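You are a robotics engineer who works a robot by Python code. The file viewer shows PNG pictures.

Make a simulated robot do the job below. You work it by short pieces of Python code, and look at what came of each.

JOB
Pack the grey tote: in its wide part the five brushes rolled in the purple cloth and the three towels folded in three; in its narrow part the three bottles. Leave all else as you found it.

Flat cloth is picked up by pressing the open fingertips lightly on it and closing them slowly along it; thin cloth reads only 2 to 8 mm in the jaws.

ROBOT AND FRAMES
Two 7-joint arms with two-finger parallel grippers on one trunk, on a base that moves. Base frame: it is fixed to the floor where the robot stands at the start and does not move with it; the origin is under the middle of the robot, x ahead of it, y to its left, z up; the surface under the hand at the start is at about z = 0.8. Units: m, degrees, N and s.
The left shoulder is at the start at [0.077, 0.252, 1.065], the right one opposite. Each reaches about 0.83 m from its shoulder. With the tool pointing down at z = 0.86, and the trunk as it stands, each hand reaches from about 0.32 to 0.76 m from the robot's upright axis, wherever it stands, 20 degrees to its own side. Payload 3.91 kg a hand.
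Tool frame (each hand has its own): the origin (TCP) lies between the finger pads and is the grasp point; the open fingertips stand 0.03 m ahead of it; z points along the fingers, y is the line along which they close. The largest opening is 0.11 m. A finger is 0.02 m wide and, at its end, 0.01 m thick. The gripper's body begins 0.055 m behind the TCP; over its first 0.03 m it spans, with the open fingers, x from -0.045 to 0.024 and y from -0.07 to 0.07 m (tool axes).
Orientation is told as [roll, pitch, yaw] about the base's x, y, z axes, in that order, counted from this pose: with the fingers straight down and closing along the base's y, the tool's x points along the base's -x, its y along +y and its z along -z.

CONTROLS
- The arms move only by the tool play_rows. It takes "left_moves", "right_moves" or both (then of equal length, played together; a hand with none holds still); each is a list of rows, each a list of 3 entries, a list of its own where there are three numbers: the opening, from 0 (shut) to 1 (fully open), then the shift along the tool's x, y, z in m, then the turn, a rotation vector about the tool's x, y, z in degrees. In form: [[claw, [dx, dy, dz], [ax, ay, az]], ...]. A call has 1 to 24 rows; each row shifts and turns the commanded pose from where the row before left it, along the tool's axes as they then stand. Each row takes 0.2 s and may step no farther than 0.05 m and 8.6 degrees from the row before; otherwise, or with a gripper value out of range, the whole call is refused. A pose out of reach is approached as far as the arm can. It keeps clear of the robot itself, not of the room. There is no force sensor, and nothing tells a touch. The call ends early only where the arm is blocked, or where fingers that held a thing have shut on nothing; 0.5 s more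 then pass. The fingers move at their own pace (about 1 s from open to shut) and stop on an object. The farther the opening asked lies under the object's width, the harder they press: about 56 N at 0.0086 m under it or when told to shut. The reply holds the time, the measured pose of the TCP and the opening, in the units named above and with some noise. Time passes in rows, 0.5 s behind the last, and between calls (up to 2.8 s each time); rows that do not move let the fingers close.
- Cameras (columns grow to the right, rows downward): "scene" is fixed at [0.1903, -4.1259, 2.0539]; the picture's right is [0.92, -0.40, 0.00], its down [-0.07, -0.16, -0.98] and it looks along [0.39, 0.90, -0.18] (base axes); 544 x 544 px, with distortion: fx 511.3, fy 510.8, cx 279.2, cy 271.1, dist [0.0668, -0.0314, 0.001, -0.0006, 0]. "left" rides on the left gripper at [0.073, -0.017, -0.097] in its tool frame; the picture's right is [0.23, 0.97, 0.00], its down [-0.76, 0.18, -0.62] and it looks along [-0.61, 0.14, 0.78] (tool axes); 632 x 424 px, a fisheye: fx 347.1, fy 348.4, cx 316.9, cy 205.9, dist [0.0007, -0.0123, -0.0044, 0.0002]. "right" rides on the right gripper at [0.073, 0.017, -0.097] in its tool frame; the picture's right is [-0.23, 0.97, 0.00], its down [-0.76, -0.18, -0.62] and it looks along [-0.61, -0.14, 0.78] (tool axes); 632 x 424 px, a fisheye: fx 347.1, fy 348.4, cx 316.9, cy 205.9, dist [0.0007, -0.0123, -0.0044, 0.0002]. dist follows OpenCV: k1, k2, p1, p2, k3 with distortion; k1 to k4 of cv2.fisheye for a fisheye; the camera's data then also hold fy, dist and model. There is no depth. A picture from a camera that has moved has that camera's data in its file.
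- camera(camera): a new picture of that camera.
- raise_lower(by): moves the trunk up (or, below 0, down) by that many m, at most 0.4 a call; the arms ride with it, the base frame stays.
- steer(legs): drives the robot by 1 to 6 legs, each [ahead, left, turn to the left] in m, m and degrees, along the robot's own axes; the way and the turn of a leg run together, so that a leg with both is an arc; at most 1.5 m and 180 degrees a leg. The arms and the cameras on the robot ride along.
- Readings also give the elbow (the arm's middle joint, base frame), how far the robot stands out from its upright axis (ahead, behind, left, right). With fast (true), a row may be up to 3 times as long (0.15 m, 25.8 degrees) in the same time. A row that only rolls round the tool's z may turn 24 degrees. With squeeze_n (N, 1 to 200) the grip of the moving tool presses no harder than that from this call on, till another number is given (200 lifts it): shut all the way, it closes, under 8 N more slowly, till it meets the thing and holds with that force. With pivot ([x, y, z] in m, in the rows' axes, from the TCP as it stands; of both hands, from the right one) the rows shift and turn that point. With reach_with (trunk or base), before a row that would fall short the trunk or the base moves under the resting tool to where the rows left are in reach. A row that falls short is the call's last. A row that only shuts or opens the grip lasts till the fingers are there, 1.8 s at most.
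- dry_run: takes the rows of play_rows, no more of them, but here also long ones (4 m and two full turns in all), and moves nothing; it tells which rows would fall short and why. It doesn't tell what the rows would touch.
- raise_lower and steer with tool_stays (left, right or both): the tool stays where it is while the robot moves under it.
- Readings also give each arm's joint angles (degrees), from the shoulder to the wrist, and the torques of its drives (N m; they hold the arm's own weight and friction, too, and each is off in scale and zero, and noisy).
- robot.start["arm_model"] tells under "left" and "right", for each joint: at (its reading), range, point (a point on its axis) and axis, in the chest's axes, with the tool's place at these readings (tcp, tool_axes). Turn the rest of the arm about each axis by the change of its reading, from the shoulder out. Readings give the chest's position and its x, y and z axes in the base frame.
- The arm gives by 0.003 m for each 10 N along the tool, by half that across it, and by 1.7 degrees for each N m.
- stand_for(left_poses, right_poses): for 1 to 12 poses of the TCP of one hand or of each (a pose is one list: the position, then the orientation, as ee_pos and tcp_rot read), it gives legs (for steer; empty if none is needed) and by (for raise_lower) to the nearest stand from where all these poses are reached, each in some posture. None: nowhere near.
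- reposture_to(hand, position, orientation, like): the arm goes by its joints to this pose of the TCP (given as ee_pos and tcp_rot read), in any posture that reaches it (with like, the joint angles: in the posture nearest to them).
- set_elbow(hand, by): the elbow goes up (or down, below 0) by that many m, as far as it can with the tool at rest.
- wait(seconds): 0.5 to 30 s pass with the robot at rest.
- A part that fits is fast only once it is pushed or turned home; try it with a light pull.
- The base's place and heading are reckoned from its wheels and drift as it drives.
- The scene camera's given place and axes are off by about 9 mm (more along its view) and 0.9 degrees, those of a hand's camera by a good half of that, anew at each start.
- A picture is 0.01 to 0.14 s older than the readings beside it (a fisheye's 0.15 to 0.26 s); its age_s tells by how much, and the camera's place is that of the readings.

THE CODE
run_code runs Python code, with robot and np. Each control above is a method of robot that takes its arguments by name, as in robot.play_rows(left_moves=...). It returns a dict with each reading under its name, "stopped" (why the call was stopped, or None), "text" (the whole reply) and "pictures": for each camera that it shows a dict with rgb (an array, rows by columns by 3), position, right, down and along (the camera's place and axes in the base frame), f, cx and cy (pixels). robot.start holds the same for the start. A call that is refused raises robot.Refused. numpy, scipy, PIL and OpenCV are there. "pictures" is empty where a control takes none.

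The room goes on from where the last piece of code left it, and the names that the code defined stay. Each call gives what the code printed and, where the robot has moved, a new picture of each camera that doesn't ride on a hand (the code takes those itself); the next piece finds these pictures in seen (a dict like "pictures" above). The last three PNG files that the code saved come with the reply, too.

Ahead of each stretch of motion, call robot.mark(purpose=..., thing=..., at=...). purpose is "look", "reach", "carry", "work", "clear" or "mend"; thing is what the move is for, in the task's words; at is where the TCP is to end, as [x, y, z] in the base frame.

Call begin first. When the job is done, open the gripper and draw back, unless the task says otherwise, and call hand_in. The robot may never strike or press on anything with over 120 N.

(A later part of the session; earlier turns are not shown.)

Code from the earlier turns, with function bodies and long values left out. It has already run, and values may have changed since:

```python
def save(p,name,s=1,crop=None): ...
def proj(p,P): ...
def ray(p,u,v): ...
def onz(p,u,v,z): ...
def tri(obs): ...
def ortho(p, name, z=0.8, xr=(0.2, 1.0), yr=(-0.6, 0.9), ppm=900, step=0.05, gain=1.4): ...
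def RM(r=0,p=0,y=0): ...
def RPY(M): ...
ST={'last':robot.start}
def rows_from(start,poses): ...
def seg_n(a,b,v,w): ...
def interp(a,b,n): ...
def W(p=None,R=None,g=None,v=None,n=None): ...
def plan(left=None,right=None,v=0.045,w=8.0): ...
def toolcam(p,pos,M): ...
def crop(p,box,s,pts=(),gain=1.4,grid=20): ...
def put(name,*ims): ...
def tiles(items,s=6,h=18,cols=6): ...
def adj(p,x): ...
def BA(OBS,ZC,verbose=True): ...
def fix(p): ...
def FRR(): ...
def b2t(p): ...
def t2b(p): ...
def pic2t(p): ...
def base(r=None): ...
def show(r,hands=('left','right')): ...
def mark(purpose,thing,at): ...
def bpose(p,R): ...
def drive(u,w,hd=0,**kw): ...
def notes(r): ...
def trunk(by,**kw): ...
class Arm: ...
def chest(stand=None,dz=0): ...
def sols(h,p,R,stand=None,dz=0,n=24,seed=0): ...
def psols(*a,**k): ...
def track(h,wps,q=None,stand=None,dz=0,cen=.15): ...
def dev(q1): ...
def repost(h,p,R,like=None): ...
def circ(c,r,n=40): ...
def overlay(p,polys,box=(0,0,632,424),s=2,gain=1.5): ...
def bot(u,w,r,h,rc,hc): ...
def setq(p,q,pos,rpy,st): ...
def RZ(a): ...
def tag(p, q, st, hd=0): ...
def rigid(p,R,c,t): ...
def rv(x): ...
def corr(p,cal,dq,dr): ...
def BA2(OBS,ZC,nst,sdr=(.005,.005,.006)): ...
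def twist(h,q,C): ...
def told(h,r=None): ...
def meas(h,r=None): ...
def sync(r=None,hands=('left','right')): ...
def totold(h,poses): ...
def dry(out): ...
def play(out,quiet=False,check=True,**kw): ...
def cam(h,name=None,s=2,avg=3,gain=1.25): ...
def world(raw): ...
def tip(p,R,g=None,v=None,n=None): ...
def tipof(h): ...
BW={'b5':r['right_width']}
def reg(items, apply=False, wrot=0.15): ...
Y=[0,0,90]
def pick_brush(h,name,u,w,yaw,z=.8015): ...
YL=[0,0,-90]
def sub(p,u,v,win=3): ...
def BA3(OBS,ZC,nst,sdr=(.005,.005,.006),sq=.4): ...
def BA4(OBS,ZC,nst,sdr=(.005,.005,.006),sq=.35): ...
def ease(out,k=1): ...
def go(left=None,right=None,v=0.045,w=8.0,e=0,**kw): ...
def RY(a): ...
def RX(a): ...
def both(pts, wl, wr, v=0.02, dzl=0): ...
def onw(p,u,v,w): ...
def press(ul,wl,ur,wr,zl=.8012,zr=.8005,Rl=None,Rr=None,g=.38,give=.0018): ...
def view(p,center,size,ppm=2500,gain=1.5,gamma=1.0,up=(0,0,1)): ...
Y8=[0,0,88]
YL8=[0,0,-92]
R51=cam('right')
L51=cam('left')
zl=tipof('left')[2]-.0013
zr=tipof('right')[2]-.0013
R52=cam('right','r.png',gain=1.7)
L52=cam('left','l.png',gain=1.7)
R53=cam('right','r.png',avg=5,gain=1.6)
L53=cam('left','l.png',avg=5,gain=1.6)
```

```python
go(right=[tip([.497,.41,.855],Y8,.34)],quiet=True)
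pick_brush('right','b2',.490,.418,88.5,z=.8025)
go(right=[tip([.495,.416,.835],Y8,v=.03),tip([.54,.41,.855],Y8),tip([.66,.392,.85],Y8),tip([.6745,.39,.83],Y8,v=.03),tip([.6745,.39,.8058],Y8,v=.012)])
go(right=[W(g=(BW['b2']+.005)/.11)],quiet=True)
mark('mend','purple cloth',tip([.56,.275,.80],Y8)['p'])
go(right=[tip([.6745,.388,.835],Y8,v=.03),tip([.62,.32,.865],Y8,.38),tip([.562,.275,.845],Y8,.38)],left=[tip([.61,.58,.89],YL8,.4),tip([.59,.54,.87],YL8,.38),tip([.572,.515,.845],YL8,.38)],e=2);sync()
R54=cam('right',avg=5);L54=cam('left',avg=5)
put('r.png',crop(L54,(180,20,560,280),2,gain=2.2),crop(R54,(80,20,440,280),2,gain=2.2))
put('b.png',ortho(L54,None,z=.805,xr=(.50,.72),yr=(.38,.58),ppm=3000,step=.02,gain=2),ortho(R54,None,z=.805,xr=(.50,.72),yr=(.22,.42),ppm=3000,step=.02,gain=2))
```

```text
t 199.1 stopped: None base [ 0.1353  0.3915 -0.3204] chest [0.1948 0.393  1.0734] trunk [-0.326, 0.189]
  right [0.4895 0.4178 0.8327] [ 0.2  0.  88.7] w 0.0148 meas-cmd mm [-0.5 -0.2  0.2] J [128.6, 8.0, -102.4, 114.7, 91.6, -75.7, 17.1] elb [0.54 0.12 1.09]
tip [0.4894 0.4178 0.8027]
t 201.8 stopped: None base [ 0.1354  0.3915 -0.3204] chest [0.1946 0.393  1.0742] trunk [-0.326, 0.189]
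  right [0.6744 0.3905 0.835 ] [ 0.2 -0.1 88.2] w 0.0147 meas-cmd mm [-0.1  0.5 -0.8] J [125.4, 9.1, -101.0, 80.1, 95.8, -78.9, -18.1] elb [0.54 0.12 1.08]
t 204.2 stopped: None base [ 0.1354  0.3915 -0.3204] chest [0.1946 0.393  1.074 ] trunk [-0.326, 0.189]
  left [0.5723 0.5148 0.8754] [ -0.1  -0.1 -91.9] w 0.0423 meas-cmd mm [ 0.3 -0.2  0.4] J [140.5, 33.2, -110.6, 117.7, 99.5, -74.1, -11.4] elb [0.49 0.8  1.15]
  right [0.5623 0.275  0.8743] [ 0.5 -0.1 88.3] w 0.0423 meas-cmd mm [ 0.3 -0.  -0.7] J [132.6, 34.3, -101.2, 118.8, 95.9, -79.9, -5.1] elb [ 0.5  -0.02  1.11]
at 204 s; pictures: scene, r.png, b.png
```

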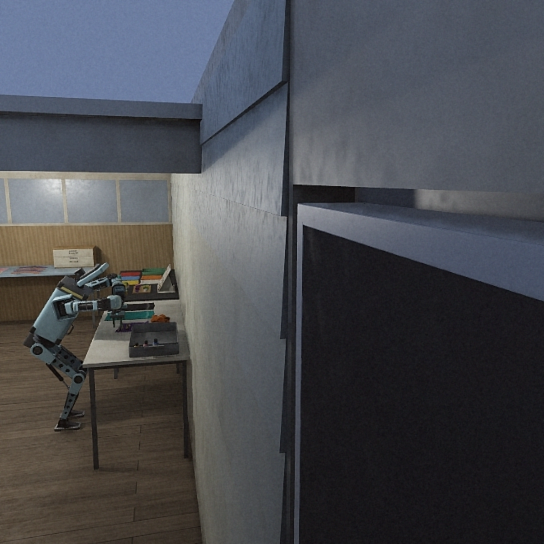

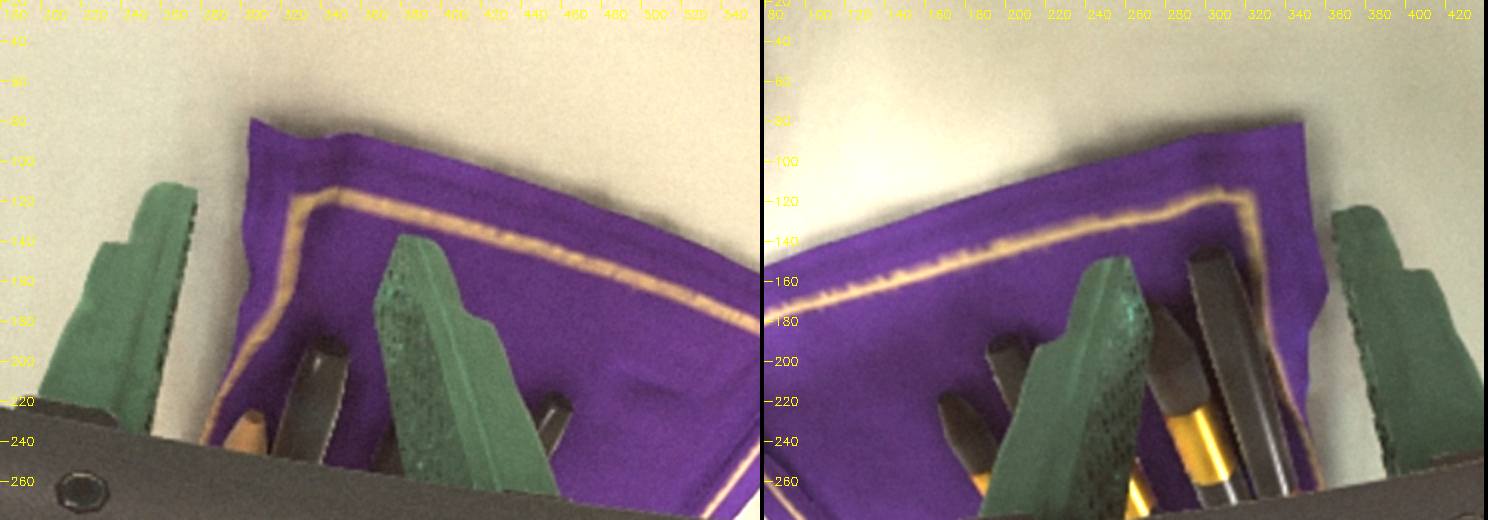

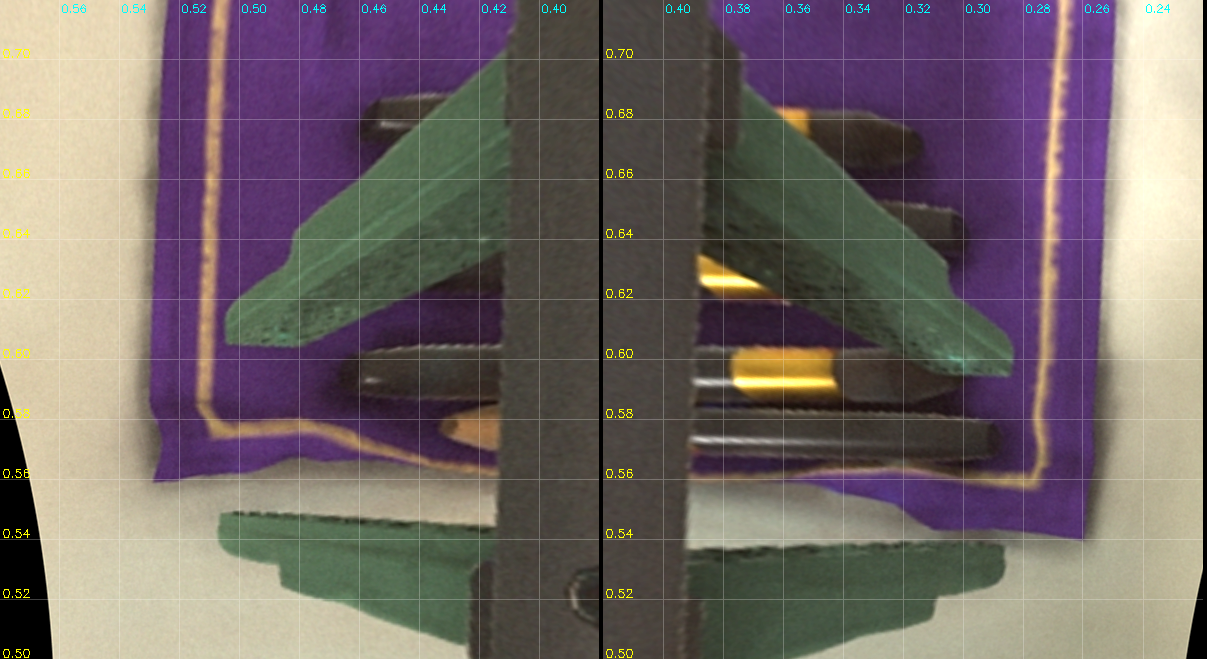

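```python
import inspect
pl=cam('left'); pr=cam('right'); ps=cam('scene')
print(tipof('left'),tipof('right'))
```

```text
[0.5722 0.5147 0.8454] [0.562  0.275  0.8443]
at 204 s; pictures: none, as the robot has not moved
```

```python
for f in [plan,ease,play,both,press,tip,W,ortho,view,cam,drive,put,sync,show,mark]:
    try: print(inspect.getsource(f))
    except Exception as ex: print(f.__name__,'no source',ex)
a=ortho(pl,None,0.803,(0.45,0.95),(0.15,0.70),1500,0.05,1.8)
b=ortho(pr,None,0.803,(0.45,0.95),(0.15,0.70),1500,0.05,1.8)
put('o',a,b)
```

```text
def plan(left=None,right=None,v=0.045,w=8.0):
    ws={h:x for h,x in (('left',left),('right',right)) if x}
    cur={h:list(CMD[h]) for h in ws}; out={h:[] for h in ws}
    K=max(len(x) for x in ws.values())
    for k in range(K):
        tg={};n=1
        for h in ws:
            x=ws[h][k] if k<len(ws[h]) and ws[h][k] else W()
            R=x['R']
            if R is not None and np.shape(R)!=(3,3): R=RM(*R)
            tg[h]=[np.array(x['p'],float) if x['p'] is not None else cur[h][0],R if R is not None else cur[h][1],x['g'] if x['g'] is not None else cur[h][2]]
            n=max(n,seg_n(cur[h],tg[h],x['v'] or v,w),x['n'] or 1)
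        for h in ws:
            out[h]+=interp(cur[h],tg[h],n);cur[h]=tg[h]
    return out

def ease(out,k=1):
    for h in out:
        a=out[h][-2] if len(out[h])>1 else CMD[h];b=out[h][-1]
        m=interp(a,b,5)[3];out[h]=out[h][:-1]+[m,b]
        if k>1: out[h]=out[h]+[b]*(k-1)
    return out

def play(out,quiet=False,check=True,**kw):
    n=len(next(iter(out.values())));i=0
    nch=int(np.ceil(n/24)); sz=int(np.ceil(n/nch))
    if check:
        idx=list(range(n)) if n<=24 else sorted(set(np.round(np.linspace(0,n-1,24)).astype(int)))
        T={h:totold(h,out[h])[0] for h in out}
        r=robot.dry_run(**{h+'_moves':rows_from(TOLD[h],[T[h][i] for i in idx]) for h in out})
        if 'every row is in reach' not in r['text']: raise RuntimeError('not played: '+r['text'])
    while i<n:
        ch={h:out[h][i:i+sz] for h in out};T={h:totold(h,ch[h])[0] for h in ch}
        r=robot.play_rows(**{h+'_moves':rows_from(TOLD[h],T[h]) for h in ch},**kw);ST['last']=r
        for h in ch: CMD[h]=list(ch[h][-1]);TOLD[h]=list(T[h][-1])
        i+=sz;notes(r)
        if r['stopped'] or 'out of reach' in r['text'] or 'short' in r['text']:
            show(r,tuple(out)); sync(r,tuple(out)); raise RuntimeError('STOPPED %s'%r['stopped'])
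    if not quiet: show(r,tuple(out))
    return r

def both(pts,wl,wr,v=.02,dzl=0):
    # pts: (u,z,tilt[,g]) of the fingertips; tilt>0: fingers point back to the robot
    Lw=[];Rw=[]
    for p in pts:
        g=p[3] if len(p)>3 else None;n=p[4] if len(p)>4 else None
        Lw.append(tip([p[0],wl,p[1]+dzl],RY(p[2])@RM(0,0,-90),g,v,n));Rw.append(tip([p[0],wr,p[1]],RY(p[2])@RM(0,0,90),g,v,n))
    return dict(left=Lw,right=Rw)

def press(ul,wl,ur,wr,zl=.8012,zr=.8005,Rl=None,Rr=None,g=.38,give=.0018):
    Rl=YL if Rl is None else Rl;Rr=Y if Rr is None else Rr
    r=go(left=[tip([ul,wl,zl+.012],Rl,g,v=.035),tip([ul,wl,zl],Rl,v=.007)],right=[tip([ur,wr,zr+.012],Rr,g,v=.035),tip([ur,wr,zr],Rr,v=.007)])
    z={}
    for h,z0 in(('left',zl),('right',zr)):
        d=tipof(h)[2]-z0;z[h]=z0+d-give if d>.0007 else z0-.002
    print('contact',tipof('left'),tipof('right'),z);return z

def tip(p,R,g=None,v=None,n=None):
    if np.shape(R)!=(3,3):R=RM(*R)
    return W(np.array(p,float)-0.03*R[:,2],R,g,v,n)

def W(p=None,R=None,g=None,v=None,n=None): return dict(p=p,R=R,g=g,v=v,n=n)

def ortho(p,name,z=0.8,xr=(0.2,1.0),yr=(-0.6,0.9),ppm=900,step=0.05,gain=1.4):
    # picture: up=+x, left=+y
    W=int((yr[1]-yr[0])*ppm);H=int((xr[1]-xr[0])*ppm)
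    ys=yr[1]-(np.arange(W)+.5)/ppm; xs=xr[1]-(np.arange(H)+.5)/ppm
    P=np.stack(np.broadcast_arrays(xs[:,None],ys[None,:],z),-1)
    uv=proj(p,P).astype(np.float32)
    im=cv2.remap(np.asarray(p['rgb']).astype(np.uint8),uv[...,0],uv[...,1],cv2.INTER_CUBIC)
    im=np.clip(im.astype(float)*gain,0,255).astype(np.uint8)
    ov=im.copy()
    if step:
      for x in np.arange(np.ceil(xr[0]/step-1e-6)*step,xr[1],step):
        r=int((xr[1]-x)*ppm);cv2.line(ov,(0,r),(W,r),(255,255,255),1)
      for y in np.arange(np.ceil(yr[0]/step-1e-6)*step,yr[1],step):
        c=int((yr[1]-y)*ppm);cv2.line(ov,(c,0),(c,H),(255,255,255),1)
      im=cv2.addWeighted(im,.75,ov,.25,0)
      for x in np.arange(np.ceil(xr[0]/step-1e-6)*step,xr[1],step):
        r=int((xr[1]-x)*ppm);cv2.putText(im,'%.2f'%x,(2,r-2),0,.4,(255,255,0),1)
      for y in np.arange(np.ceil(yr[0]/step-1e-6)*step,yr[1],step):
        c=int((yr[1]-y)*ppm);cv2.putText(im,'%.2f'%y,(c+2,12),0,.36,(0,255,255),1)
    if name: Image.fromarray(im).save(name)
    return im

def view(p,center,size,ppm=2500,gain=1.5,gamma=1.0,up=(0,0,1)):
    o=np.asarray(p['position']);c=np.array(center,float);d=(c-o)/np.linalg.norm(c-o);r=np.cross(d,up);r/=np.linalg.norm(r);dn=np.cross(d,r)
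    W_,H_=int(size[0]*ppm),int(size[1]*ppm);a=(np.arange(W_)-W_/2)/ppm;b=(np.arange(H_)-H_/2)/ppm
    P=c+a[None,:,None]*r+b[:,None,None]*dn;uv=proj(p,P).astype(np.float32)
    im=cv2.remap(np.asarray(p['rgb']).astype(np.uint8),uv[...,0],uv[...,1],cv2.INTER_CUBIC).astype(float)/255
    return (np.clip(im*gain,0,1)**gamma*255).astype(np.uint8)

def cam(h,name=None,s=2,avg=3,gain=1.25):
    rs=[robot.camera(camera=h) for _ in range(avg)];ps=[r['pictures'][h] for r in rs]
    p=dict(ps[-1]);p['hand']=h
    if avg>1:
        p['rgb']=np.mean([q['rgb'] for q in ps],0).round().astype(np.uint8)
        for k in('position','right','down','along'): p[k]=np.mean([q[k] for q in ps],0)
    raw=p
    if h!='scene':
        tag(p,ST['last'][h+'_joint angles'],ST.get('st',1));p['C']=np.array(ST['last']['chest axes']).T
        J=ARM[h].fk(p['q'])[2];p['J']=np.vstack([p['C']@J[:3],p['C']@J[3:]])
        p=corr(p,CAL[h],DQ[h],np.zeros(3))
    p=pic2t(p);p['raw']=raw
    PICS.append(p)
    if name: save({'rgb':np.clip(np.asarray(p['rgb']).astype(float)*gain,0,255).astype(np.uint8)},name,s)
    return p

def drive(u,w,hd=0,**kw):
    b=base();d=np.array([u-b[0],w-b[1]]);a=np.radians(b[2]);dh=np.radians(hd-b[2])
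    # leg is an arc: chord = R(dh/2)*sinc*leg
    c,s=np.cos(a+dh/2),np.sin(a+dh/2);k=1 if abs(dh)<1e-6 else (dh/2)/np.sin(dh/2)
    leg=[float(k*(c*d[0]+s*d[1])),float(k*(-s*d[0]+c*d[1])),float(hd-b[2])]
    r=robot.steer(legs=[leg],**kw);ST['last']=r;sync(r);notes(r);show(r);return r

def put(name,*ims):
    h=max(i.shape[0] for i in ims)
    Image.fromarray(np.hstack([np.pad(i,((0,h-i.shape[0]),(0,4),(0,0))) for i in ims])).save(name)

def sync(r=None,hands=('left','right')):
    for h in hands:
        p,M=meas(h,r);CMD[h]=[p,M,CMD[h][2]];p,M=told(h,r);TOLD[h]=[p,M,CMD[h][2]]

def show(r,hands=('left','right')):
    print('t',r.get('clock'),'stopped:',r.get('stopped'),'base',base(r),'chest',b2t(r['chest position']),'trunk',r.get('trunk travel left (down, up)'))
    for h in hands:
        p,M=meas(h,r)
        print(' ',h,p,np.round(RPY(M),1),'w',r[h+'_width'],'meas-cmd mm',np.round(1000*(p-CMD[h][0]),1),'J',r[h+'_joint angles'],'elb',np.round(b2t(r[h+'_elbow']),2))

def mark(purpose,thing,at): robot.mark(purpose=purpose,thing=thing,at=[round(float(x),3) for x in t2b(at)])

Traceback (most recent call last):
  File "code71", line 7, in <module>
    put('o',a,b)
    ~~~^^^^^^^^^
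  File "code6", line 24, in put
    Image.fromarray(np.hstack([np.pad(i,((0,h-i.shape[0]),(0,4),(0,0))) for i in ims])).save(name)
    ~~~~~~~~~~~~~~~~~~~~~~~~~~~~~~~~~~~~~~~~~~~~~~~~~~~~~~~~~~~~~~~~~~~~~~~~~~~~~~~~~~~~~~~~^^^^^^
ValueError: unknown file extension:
at 204 s; pictures: none, as the robot has not moved
```

```python
put('o.png',a,b)
put('raw.png',np.clip(pl['rgb'][::-1,::-1]*1.5,0,255).astype(np.uint8),np.clip(pr['rgb'][::-1,::-1]*1.5,0,255).astype(np.uint8))
save(ps,'sc.png',2)
```

```text
at 204 s; pictures: o.png, raw.png, sc.png
```

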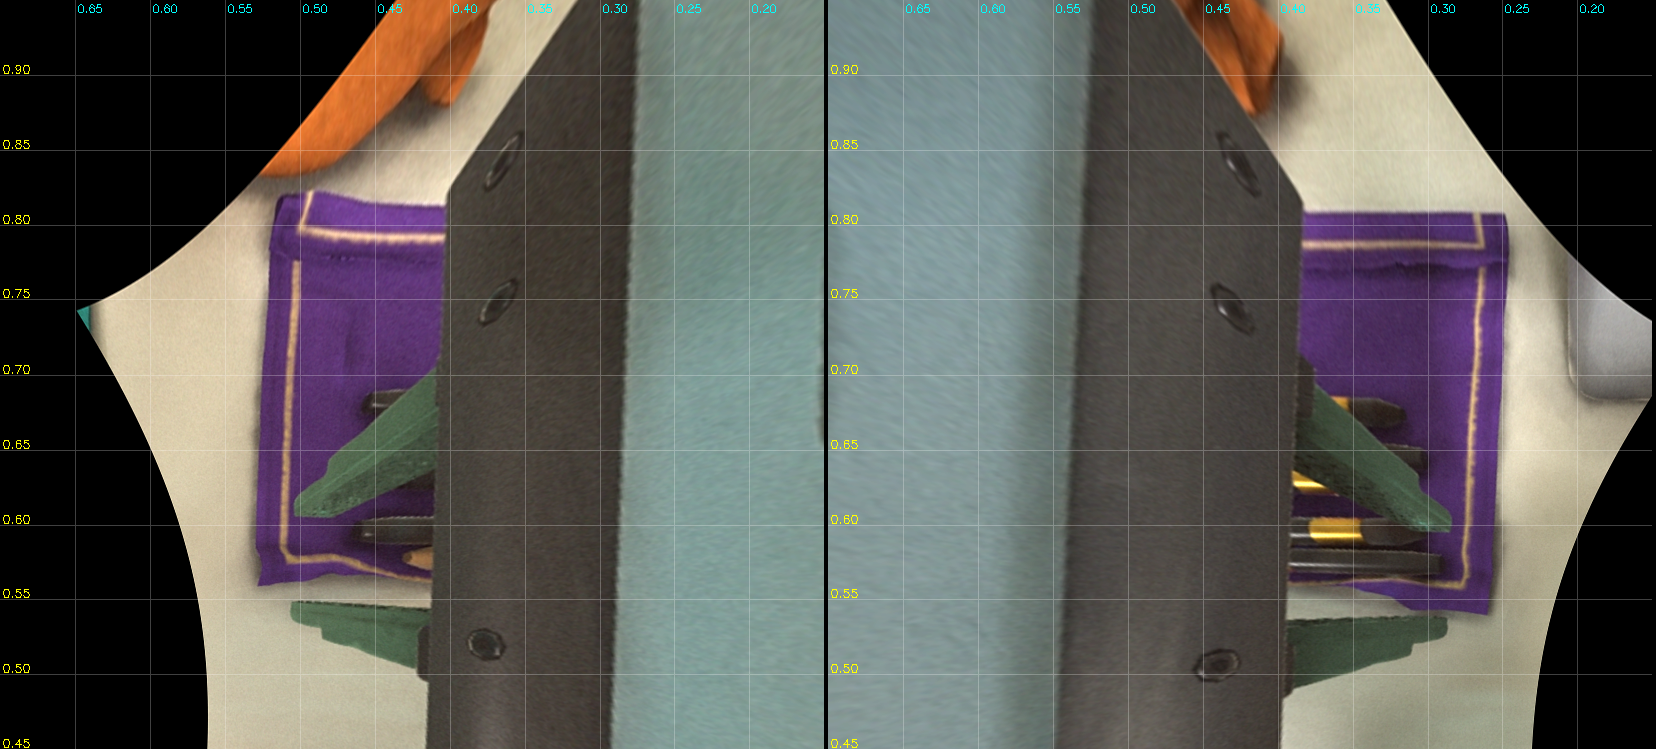

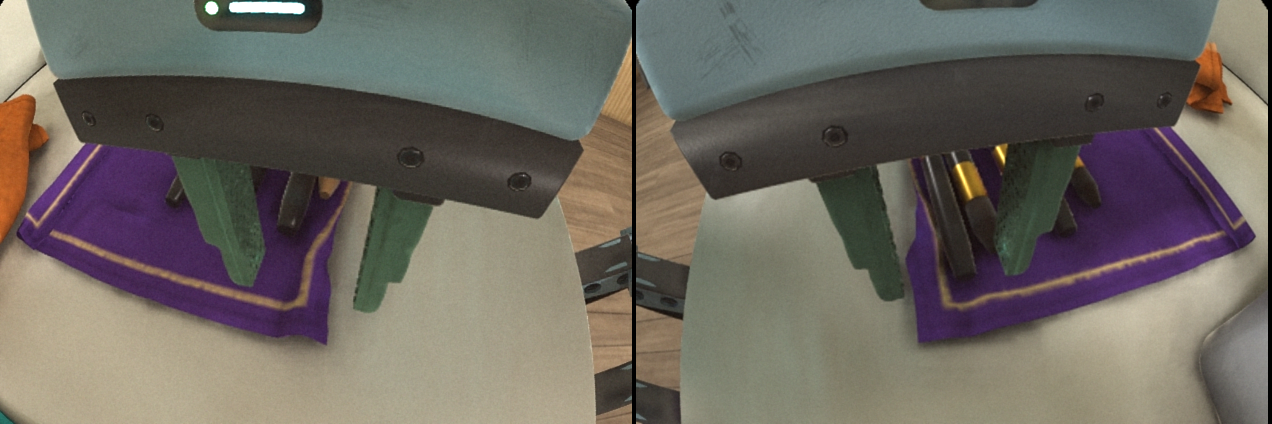

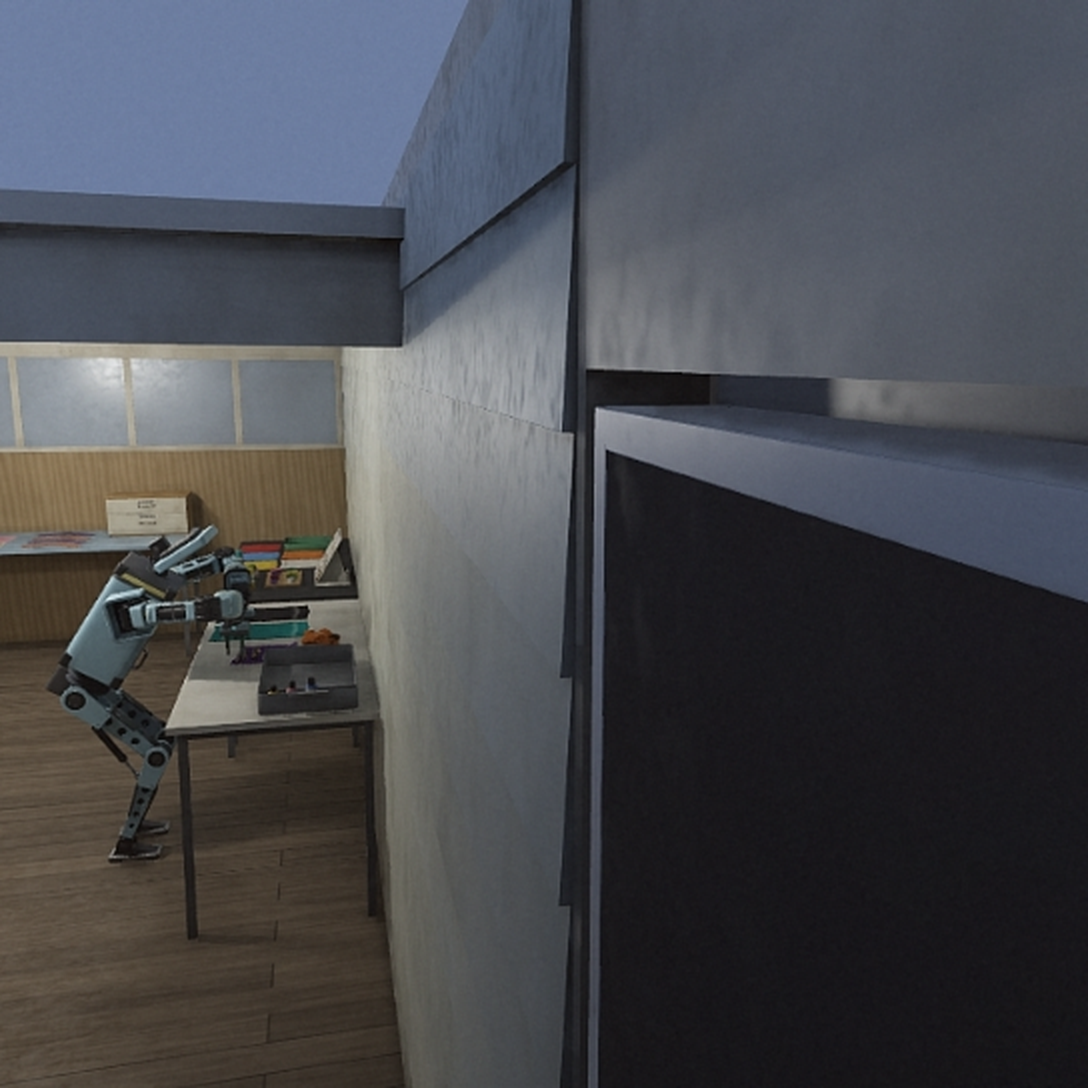

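```python
mark('reach','purple cloth',[0.558,0.274,0.832])
z=press(0.577,0.513,0.558,0.273,zl=0.8015,zr=0.8005,Rl=YL8,Rr=Y8)
```

```text
t 205.3 stopped: None base [ 0.1353  0.3915 -0.3204] chest [0.1938 0.393  1.0738] trunk [-0.326, 0.189]
  left [0.5769 0.5127 0.8344] [  0.3  -0.  -91.8] w 0.0421 meas-cmd mm [-0.1 -0.3  2.9] J [136.6, 31.7, -113.7, 116.2, 94.3, -70.5, -10.4] elb [0.5  0.8  1.12]
  right [0.5576 0.2734 0.8322] [-0.2 -0.  88.2] w 0.0423 meas-cmd mm [-0.4  0.4  1.7] J [128.2, 34.1, -104.0, 119.7, 89.2, -77.1, -3.2] elb [ 0.5  -0.02  1.09]
contact [0.5771 0.5127 0.8044] [0.5577 0.2734 0.8022] {'left': np.float64(0.8026486236948197), 'right': np.float64(0.8004034050412399)}
at 205 s; pictures: scene
```

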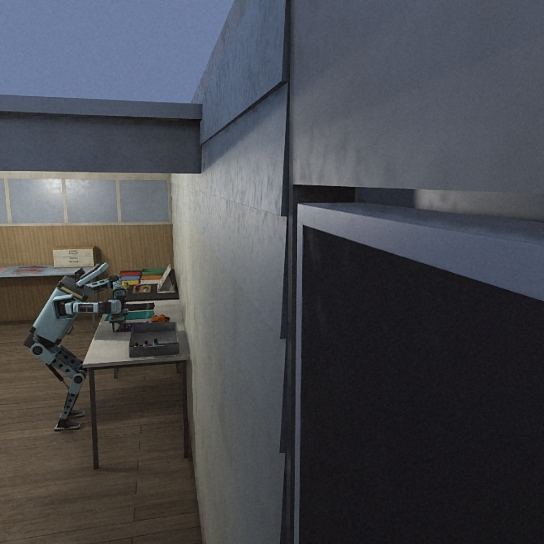

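```python
mark('work','purple cloth',[0.56,0.272,0.85])
r=go(left=[tip([0.577+0.015,0.513,z['left']],YL8,0,n=9),W(n=2)],right=[tip([0.558+0.015,0.273,z['right']],Y8,0,n=9),W(n=2)],squeeze_n=25)
pl=cam('left'); pr=cam('right')
def two(name='raw.png',g=1.5):
    put(name,np.clip(pl['rgb'][::-1,::-1]*g,0,255).astype(np.uint8),np.clip(pr['rgb'][::-1,::-1]*g,0,255).astype(np.uint8))
def hv(center_l,center_r,size=(0.26,0.18),name='v.png',ppm=3000,gain=2.0):
    put(name,view(pl,center_l,size,ppm,gain),view(pr,center_r,size,ppm,gain))
hv([0.61,0.48,0.81],[0.60,0.30,0.81])
```

```text
t 207.5 stopped: None base [ 0.1353  0.3915 -0.3204] chest [0.1933 0.393  1.0772] trunk [-0.326, 0.189]
  left [0.5918 0.5122 0.8346] [ -0.1   0.1 -92. ] w 0.002 meas-cmd mm [-0.2 -0.8  2. ] J [135.5, 30.8, -113.4, 112.5, 95.1, -70.8, -13.4] elb [0.51 0.79 1.12]
  right [0.573  0.2734 0.8322] [-0.4 -0.1 88.1] w 0.002 meas-cmd mm [-0.   0.4  1.8] J [127.9, 33.5, -104.5, 116.5, 89.4, -76.4, -5.6] elb [ 0.5  -0.02  1.09]
at 208 s; pictures: scene, v.png
```

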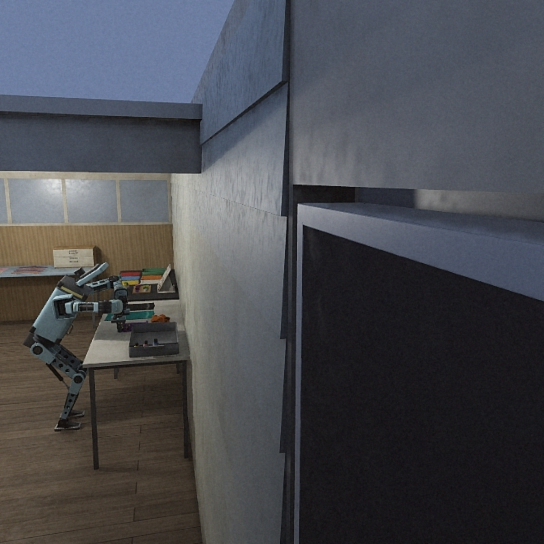

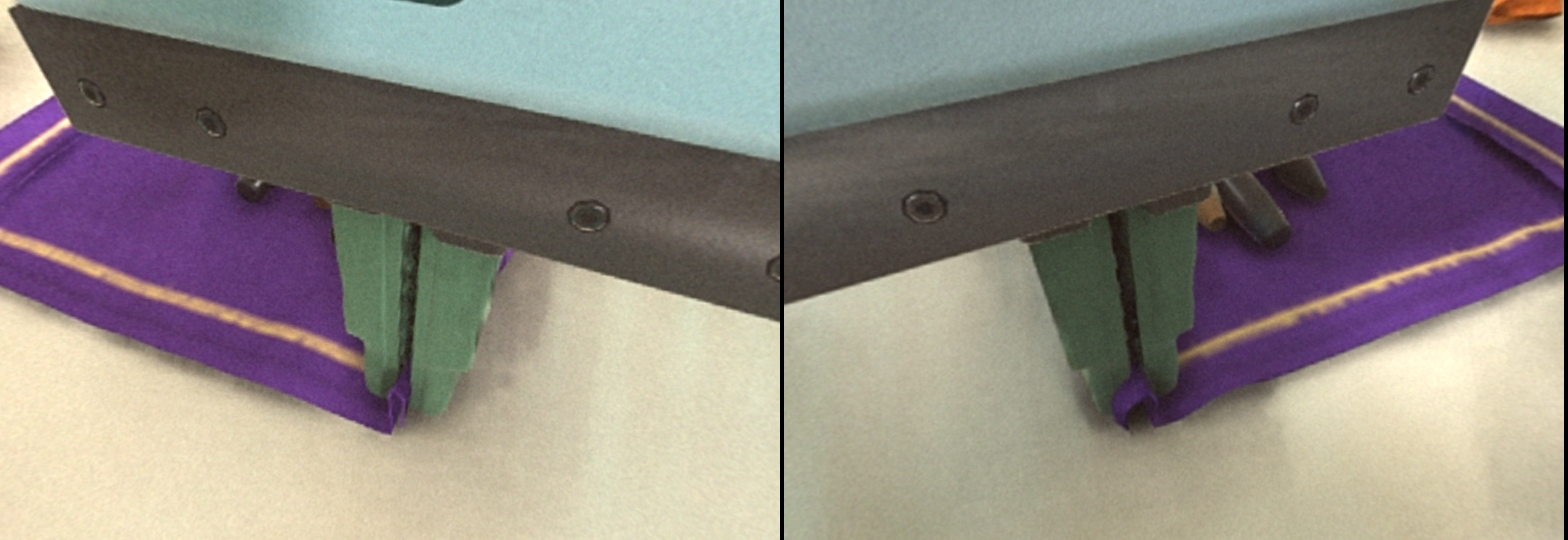

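```python
mark('work','purple cloth',[0.49,0.272,0.875])
r=go(left=[tip([0.580,0.515,0.818],YL8,v=.01),tip([0.545,0.516,0.836],YL,v=.015),tip([0.497,0.516,0.846],YL,v=.02)],
     right=[tip([0.564,0.271,0.816],Y8,v=.01),tip([0.536,0.270,0.835],Y,v=.015),tip([0.492,0.270,0.845],Y,v=.02)],e=2)
pl=cam('left'); pr=cam('right')
def orth2(xr=(0.42,0.88),yr=(0.18,0.62),z=0.806,ppm=1700,name='o.png',gain=1.9):
    put(name,ortho(pl,None,z,xr,yr,ppm,0.05,gain),ortho(pr,None,z,xr,yr,ppm,0.05,gain))
orth2(); hv([0.55,0.48,0.82],[0.55,0.30,0.82])
```

```text
t 209.6 stopped: None base [ 0.1353  0.3915 -0.3204] chest [0.1943 0.3931 1.0753] trunk [-0.326, 0.189]
  left [0.4973 0.5158 0.876 ] [ -0.1  -0.  -90.1] w 0.0021 meas-cmd mm [ 0.3 -0.2  0. ] J [142.7, 34.7, -111.0, 132.5, 97.1, -72.4, 3.6] elb [0.49 0.81 1.16]
  right [0.4923 0.2709 0.8747] [-0.3 -0.  89.7] w 0.0021 meas-cmd mm [ 0.3  0.9 -0.3] J [133.3, 36.3, -101.2, 133.2, 93.6, -79.4, 5.9] elb [ 0.49 -0.03  1.12]
at 210 s; pictures: scene, o.png, v.png
```

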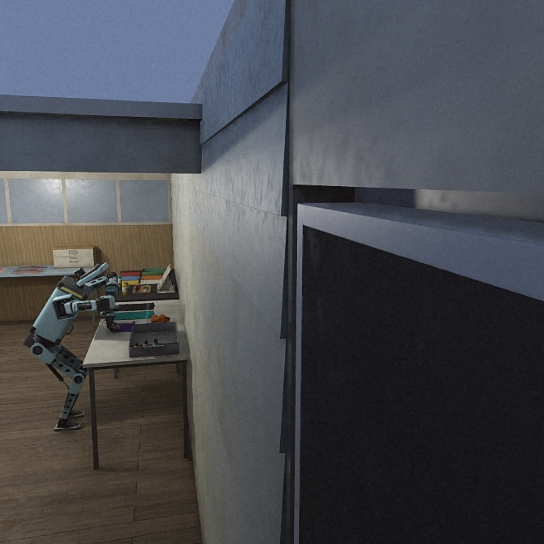

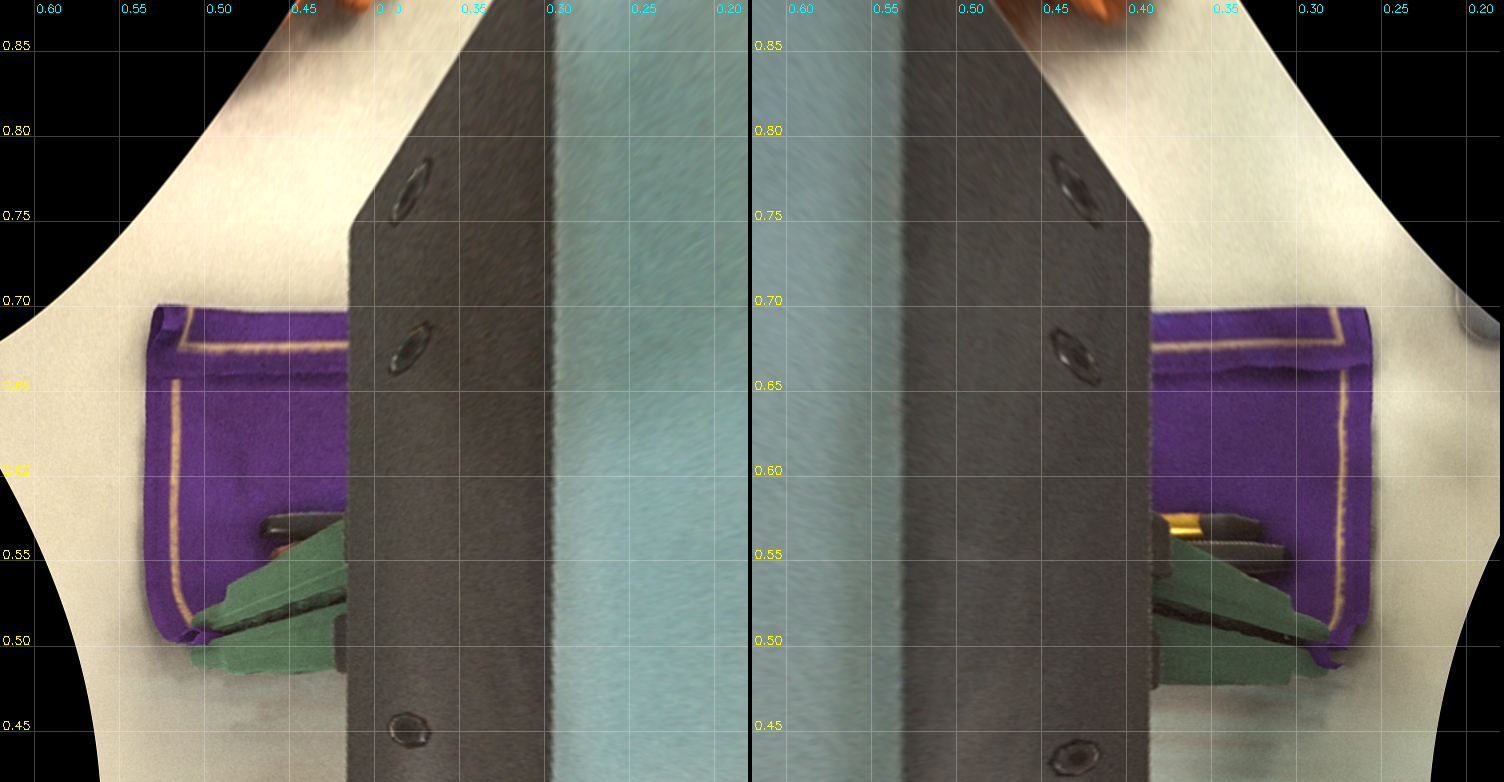

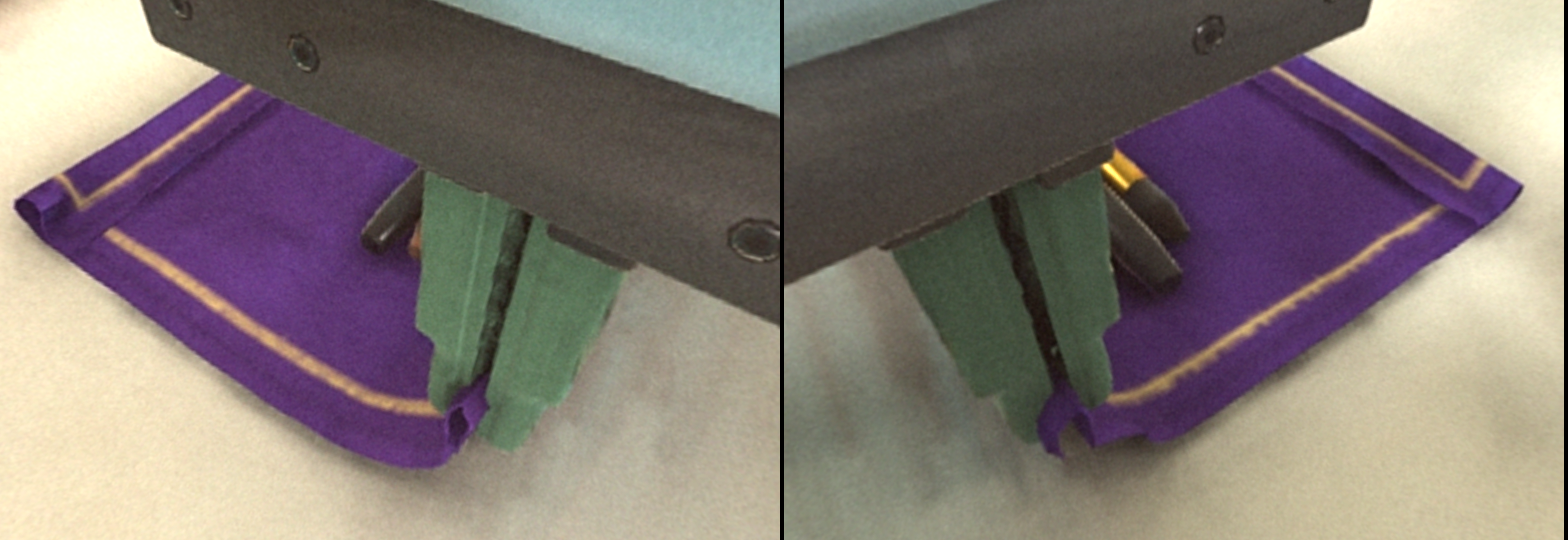

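```python
mark('work','purple cloth',[0.56,0.271,0.90])
def both2(pts,wl=0.516,wr=0.270,du=0.004,dz=0.001,v=.02):
    Lw=[];Rw=[]
    for p in pts:
        g=p[3] if len(p)>3 else None;n=p[4] if len(p)>4 else None
        Lw.append(tip([p[0]+du,wl,p[1]+dz],RY(p[2])@RM(0,0,-90),g,v,n));Rw.append(tip([p[0],wr,p[1]],RY(p[2])@RM(0,0,90),g,v,n))
    return dict(left=Lw,right=Rw)
r=go(**both2([(0.512,0.866,12),(0.540,0.876,26)],v=.02),e=2)
pl=cam('left'); pr=cam('right')
orth2(); hv([0.56,0.47,0.82],[0.56,0.31,0.82],size=(0.2,0.16),ppm=3800)
```

```text
t 211.2 stopped: None base [ 0.1353  0.3915 -0.3204] chest [0.1941 0.3932 1.0753] trunk [-0.326, 0.189]
  left [0.5562 0.5159 0.9041] [-25.9  -0.4 -90.3] w 0.0021 meas-cmd mm [-1.  -0.1  0.2] J [135.9, 30.8, -105.8, 102.9, 124.2, -88.7, -23.4] elb [0.51 0.79 1.13]
  right [0.5535 0.2709 0.9028] [25.8 -0.1 89.9] w 0.0021 meas-cmd mm [ 0.3  0.9 -0.2] J [128.8, 31.6, -96.7, 103.0, 119.8, -92.8, -19.3] elb [ 0.51 -0.01  1.1 ]
at 212 s; pictures: scene, o.png, v.png
```

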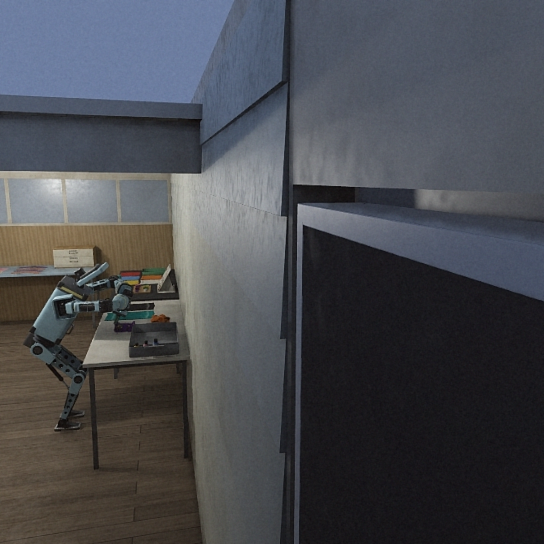

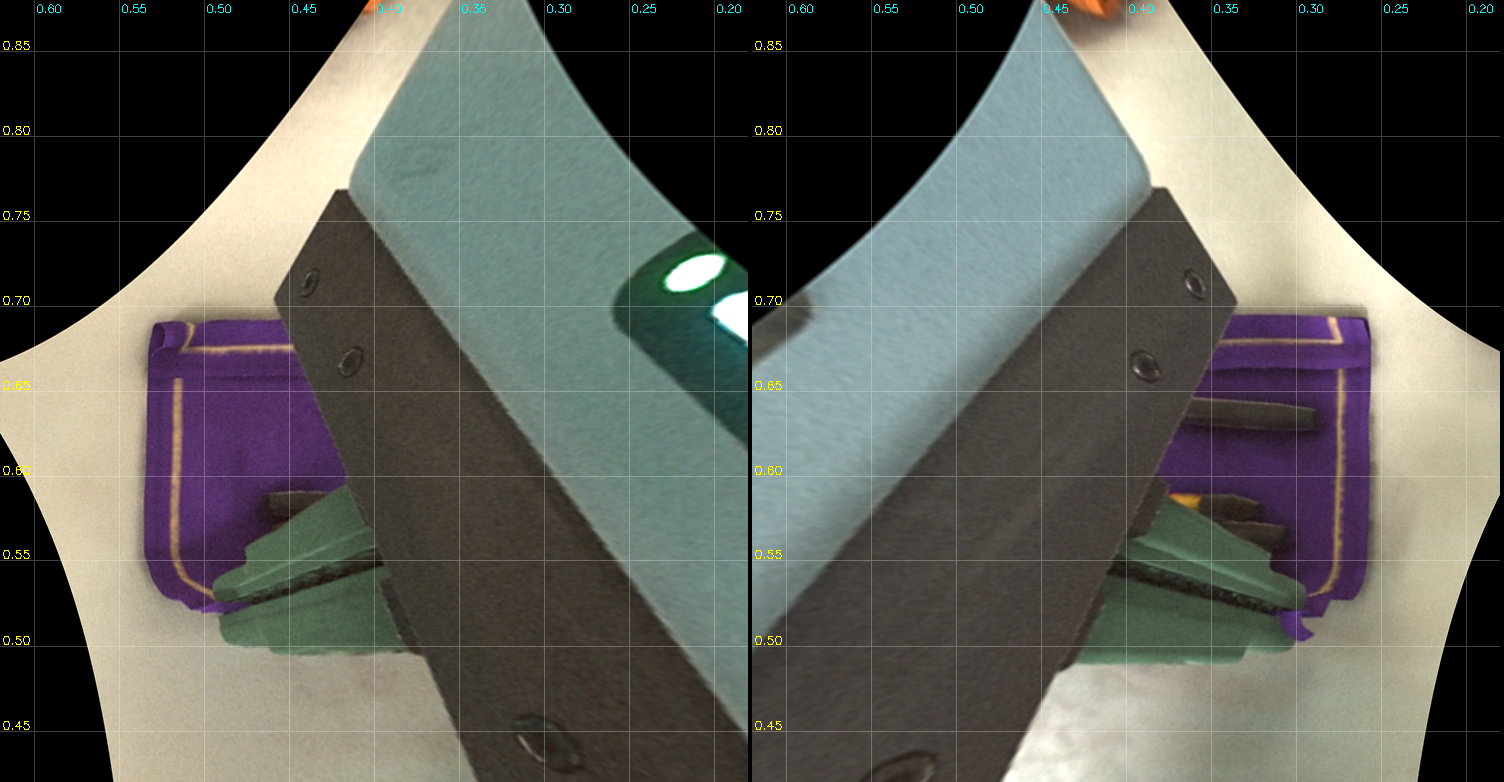

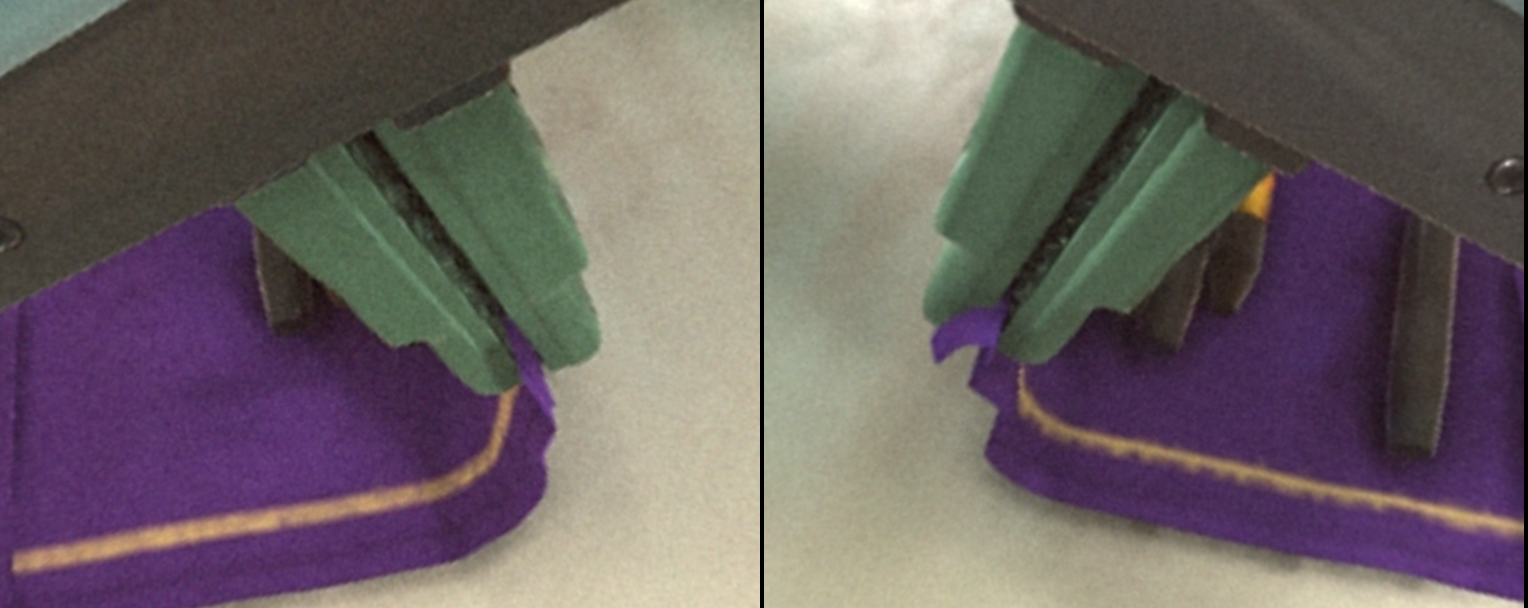

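```python
mark('work','purple cloth',[0.655,0.271,0.855])
r=go(**both2([(0.570,0.860,24),(0.605,0.840,20),(0.640,0.829,16)],v=.012),e=2)
pl=cam('left'); pr=cam('right')
orth2(); hv([0.62,0.49,0.815],[0.62,0.29,0.815],size=(0.2,0.16),ppm=3800)
```

```text
t 214.2 stopped: None base [ 0.1353  0.3915 -0.3204] chest [0.1944 0.3931 1.074 ] trunk [-0.326, 0.189]
  left [0.6518 0.5159 0.8583] [-16.1  -0.1 -90. ] w 0.0021 meas-cmd mm [-0.4 -0.1 -0.6] J [132.3, 24.5, -109.0, 85.8, 114.5, -85.0, -33.7] elb [0.52 0.76 1.11]
  right [0.6492 0.2704 0.8578] [16.1  0.1 90. ] w 0.0021 meas-cmd mm [ 0.9  0.4 -0. ] J [126.9, 25.5, -100.6, 86.2, 109.2, -88.8, -31.1] elb [0.52 0.02 1.08]
at 214 s; pictures: scene, o.png, v.png
```

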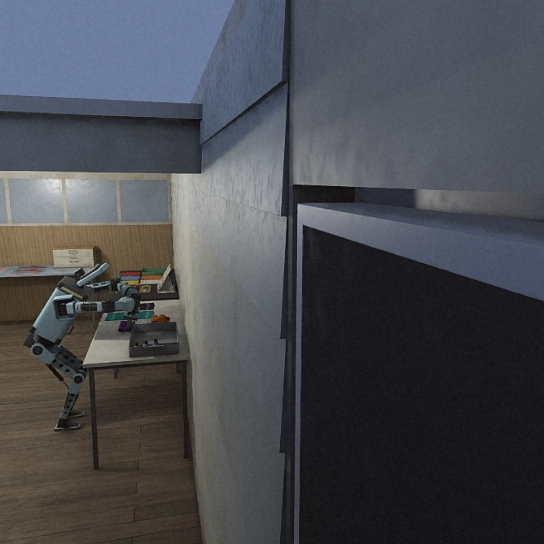

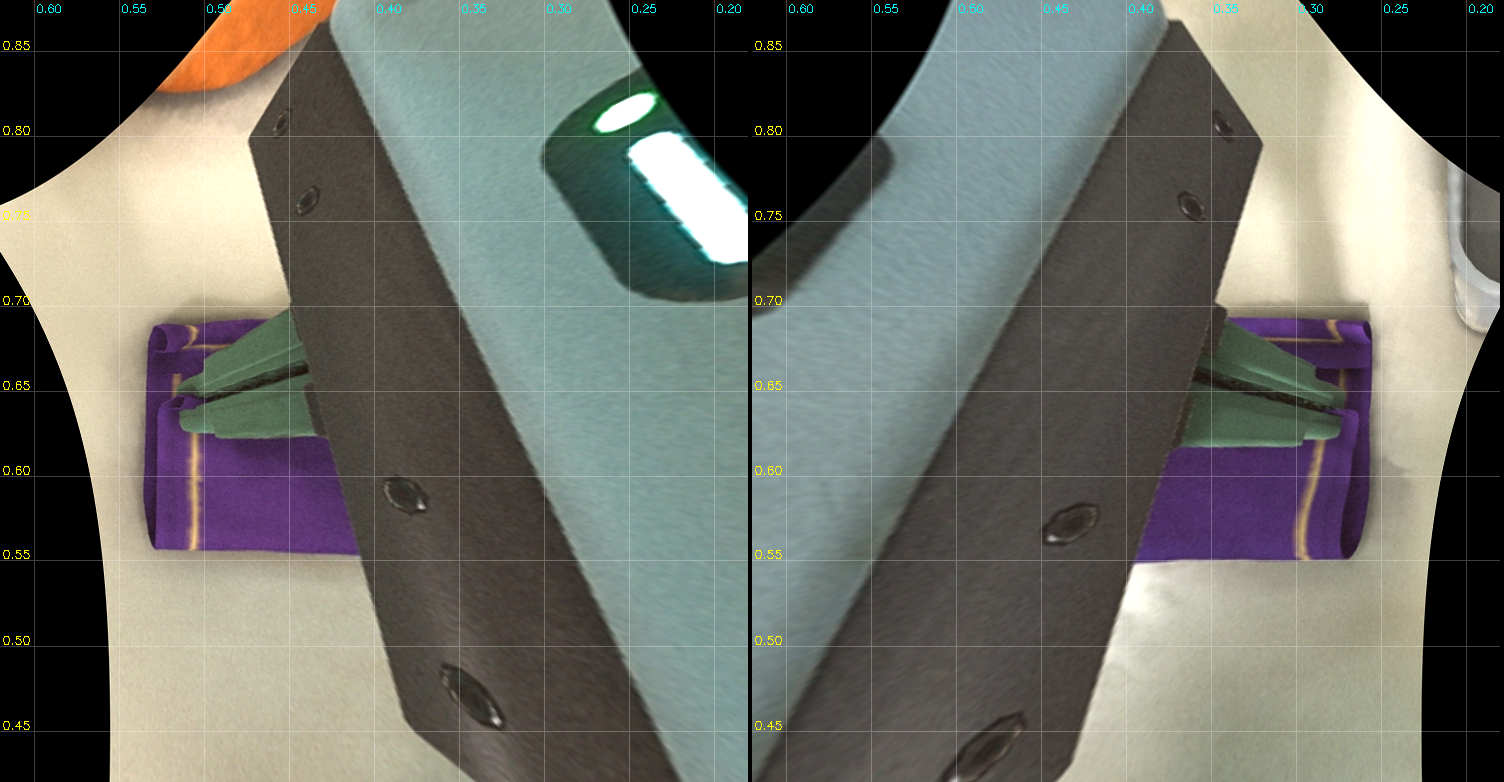

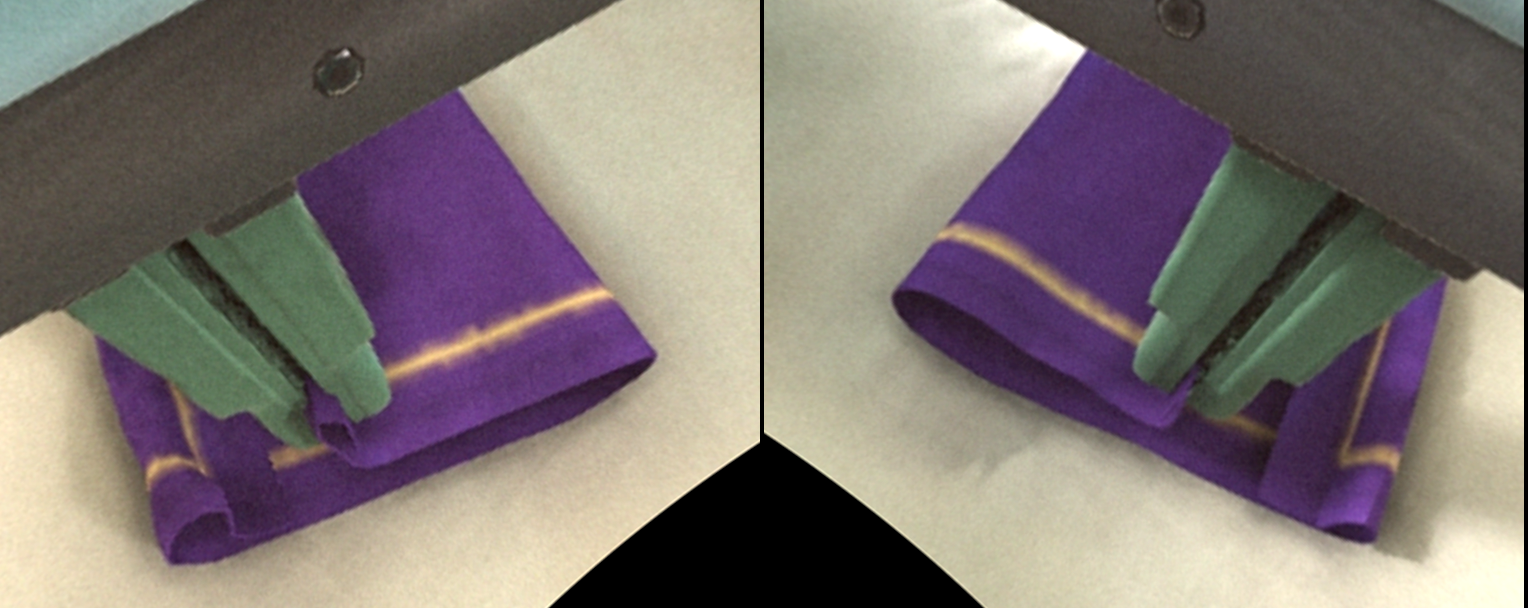

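```python
mark('work','purple cloth',[0.63,0.271,0.838])
r=go(**both2([(0.657,0.820,18),(0.659,0.8105,20),(0.645,0.8090,20),(0.620,0.8090,20)],v=.008,du=0.004,dz=0.0015),e=2)
pl=cam('left'); pr=cam('right')
orth2(xr=(0.48,0.78),ppm=1800); hv([0.61,0.49,0.815],[0.61,0.29,0.815],size=(0.2,0.16),ppm=3800)
```

```text
t 217.0 stopped: None base [ 0.1353  0.3915 -0.3204] chest [0.1944 0.393  1.0754] trunk [-0.326, 0.189]
  left [0.6346 0.5156 0.8382] [-20.    0.  -89.9] w 0.0021 meas-cmd mm [ 0.3 -0.4 -0.5] J [129.6, 24.7, -109.4, 86.8, 115.4, -85.1, -33.1] elb [0.52 0.76 1.1 ]
  right [0.6312 0.2701 0.8376] [19.6 -0.1 89.9] w 0.0021 meas-cmd mm [0.9 0.1 0.4] J [123.6, 26.1, -100.1, 87.5, 109.4, -89.0, -30.3] elb [0.52 0.02 1.07]
at 217 s; pictures: scene, o.png, v.png
```

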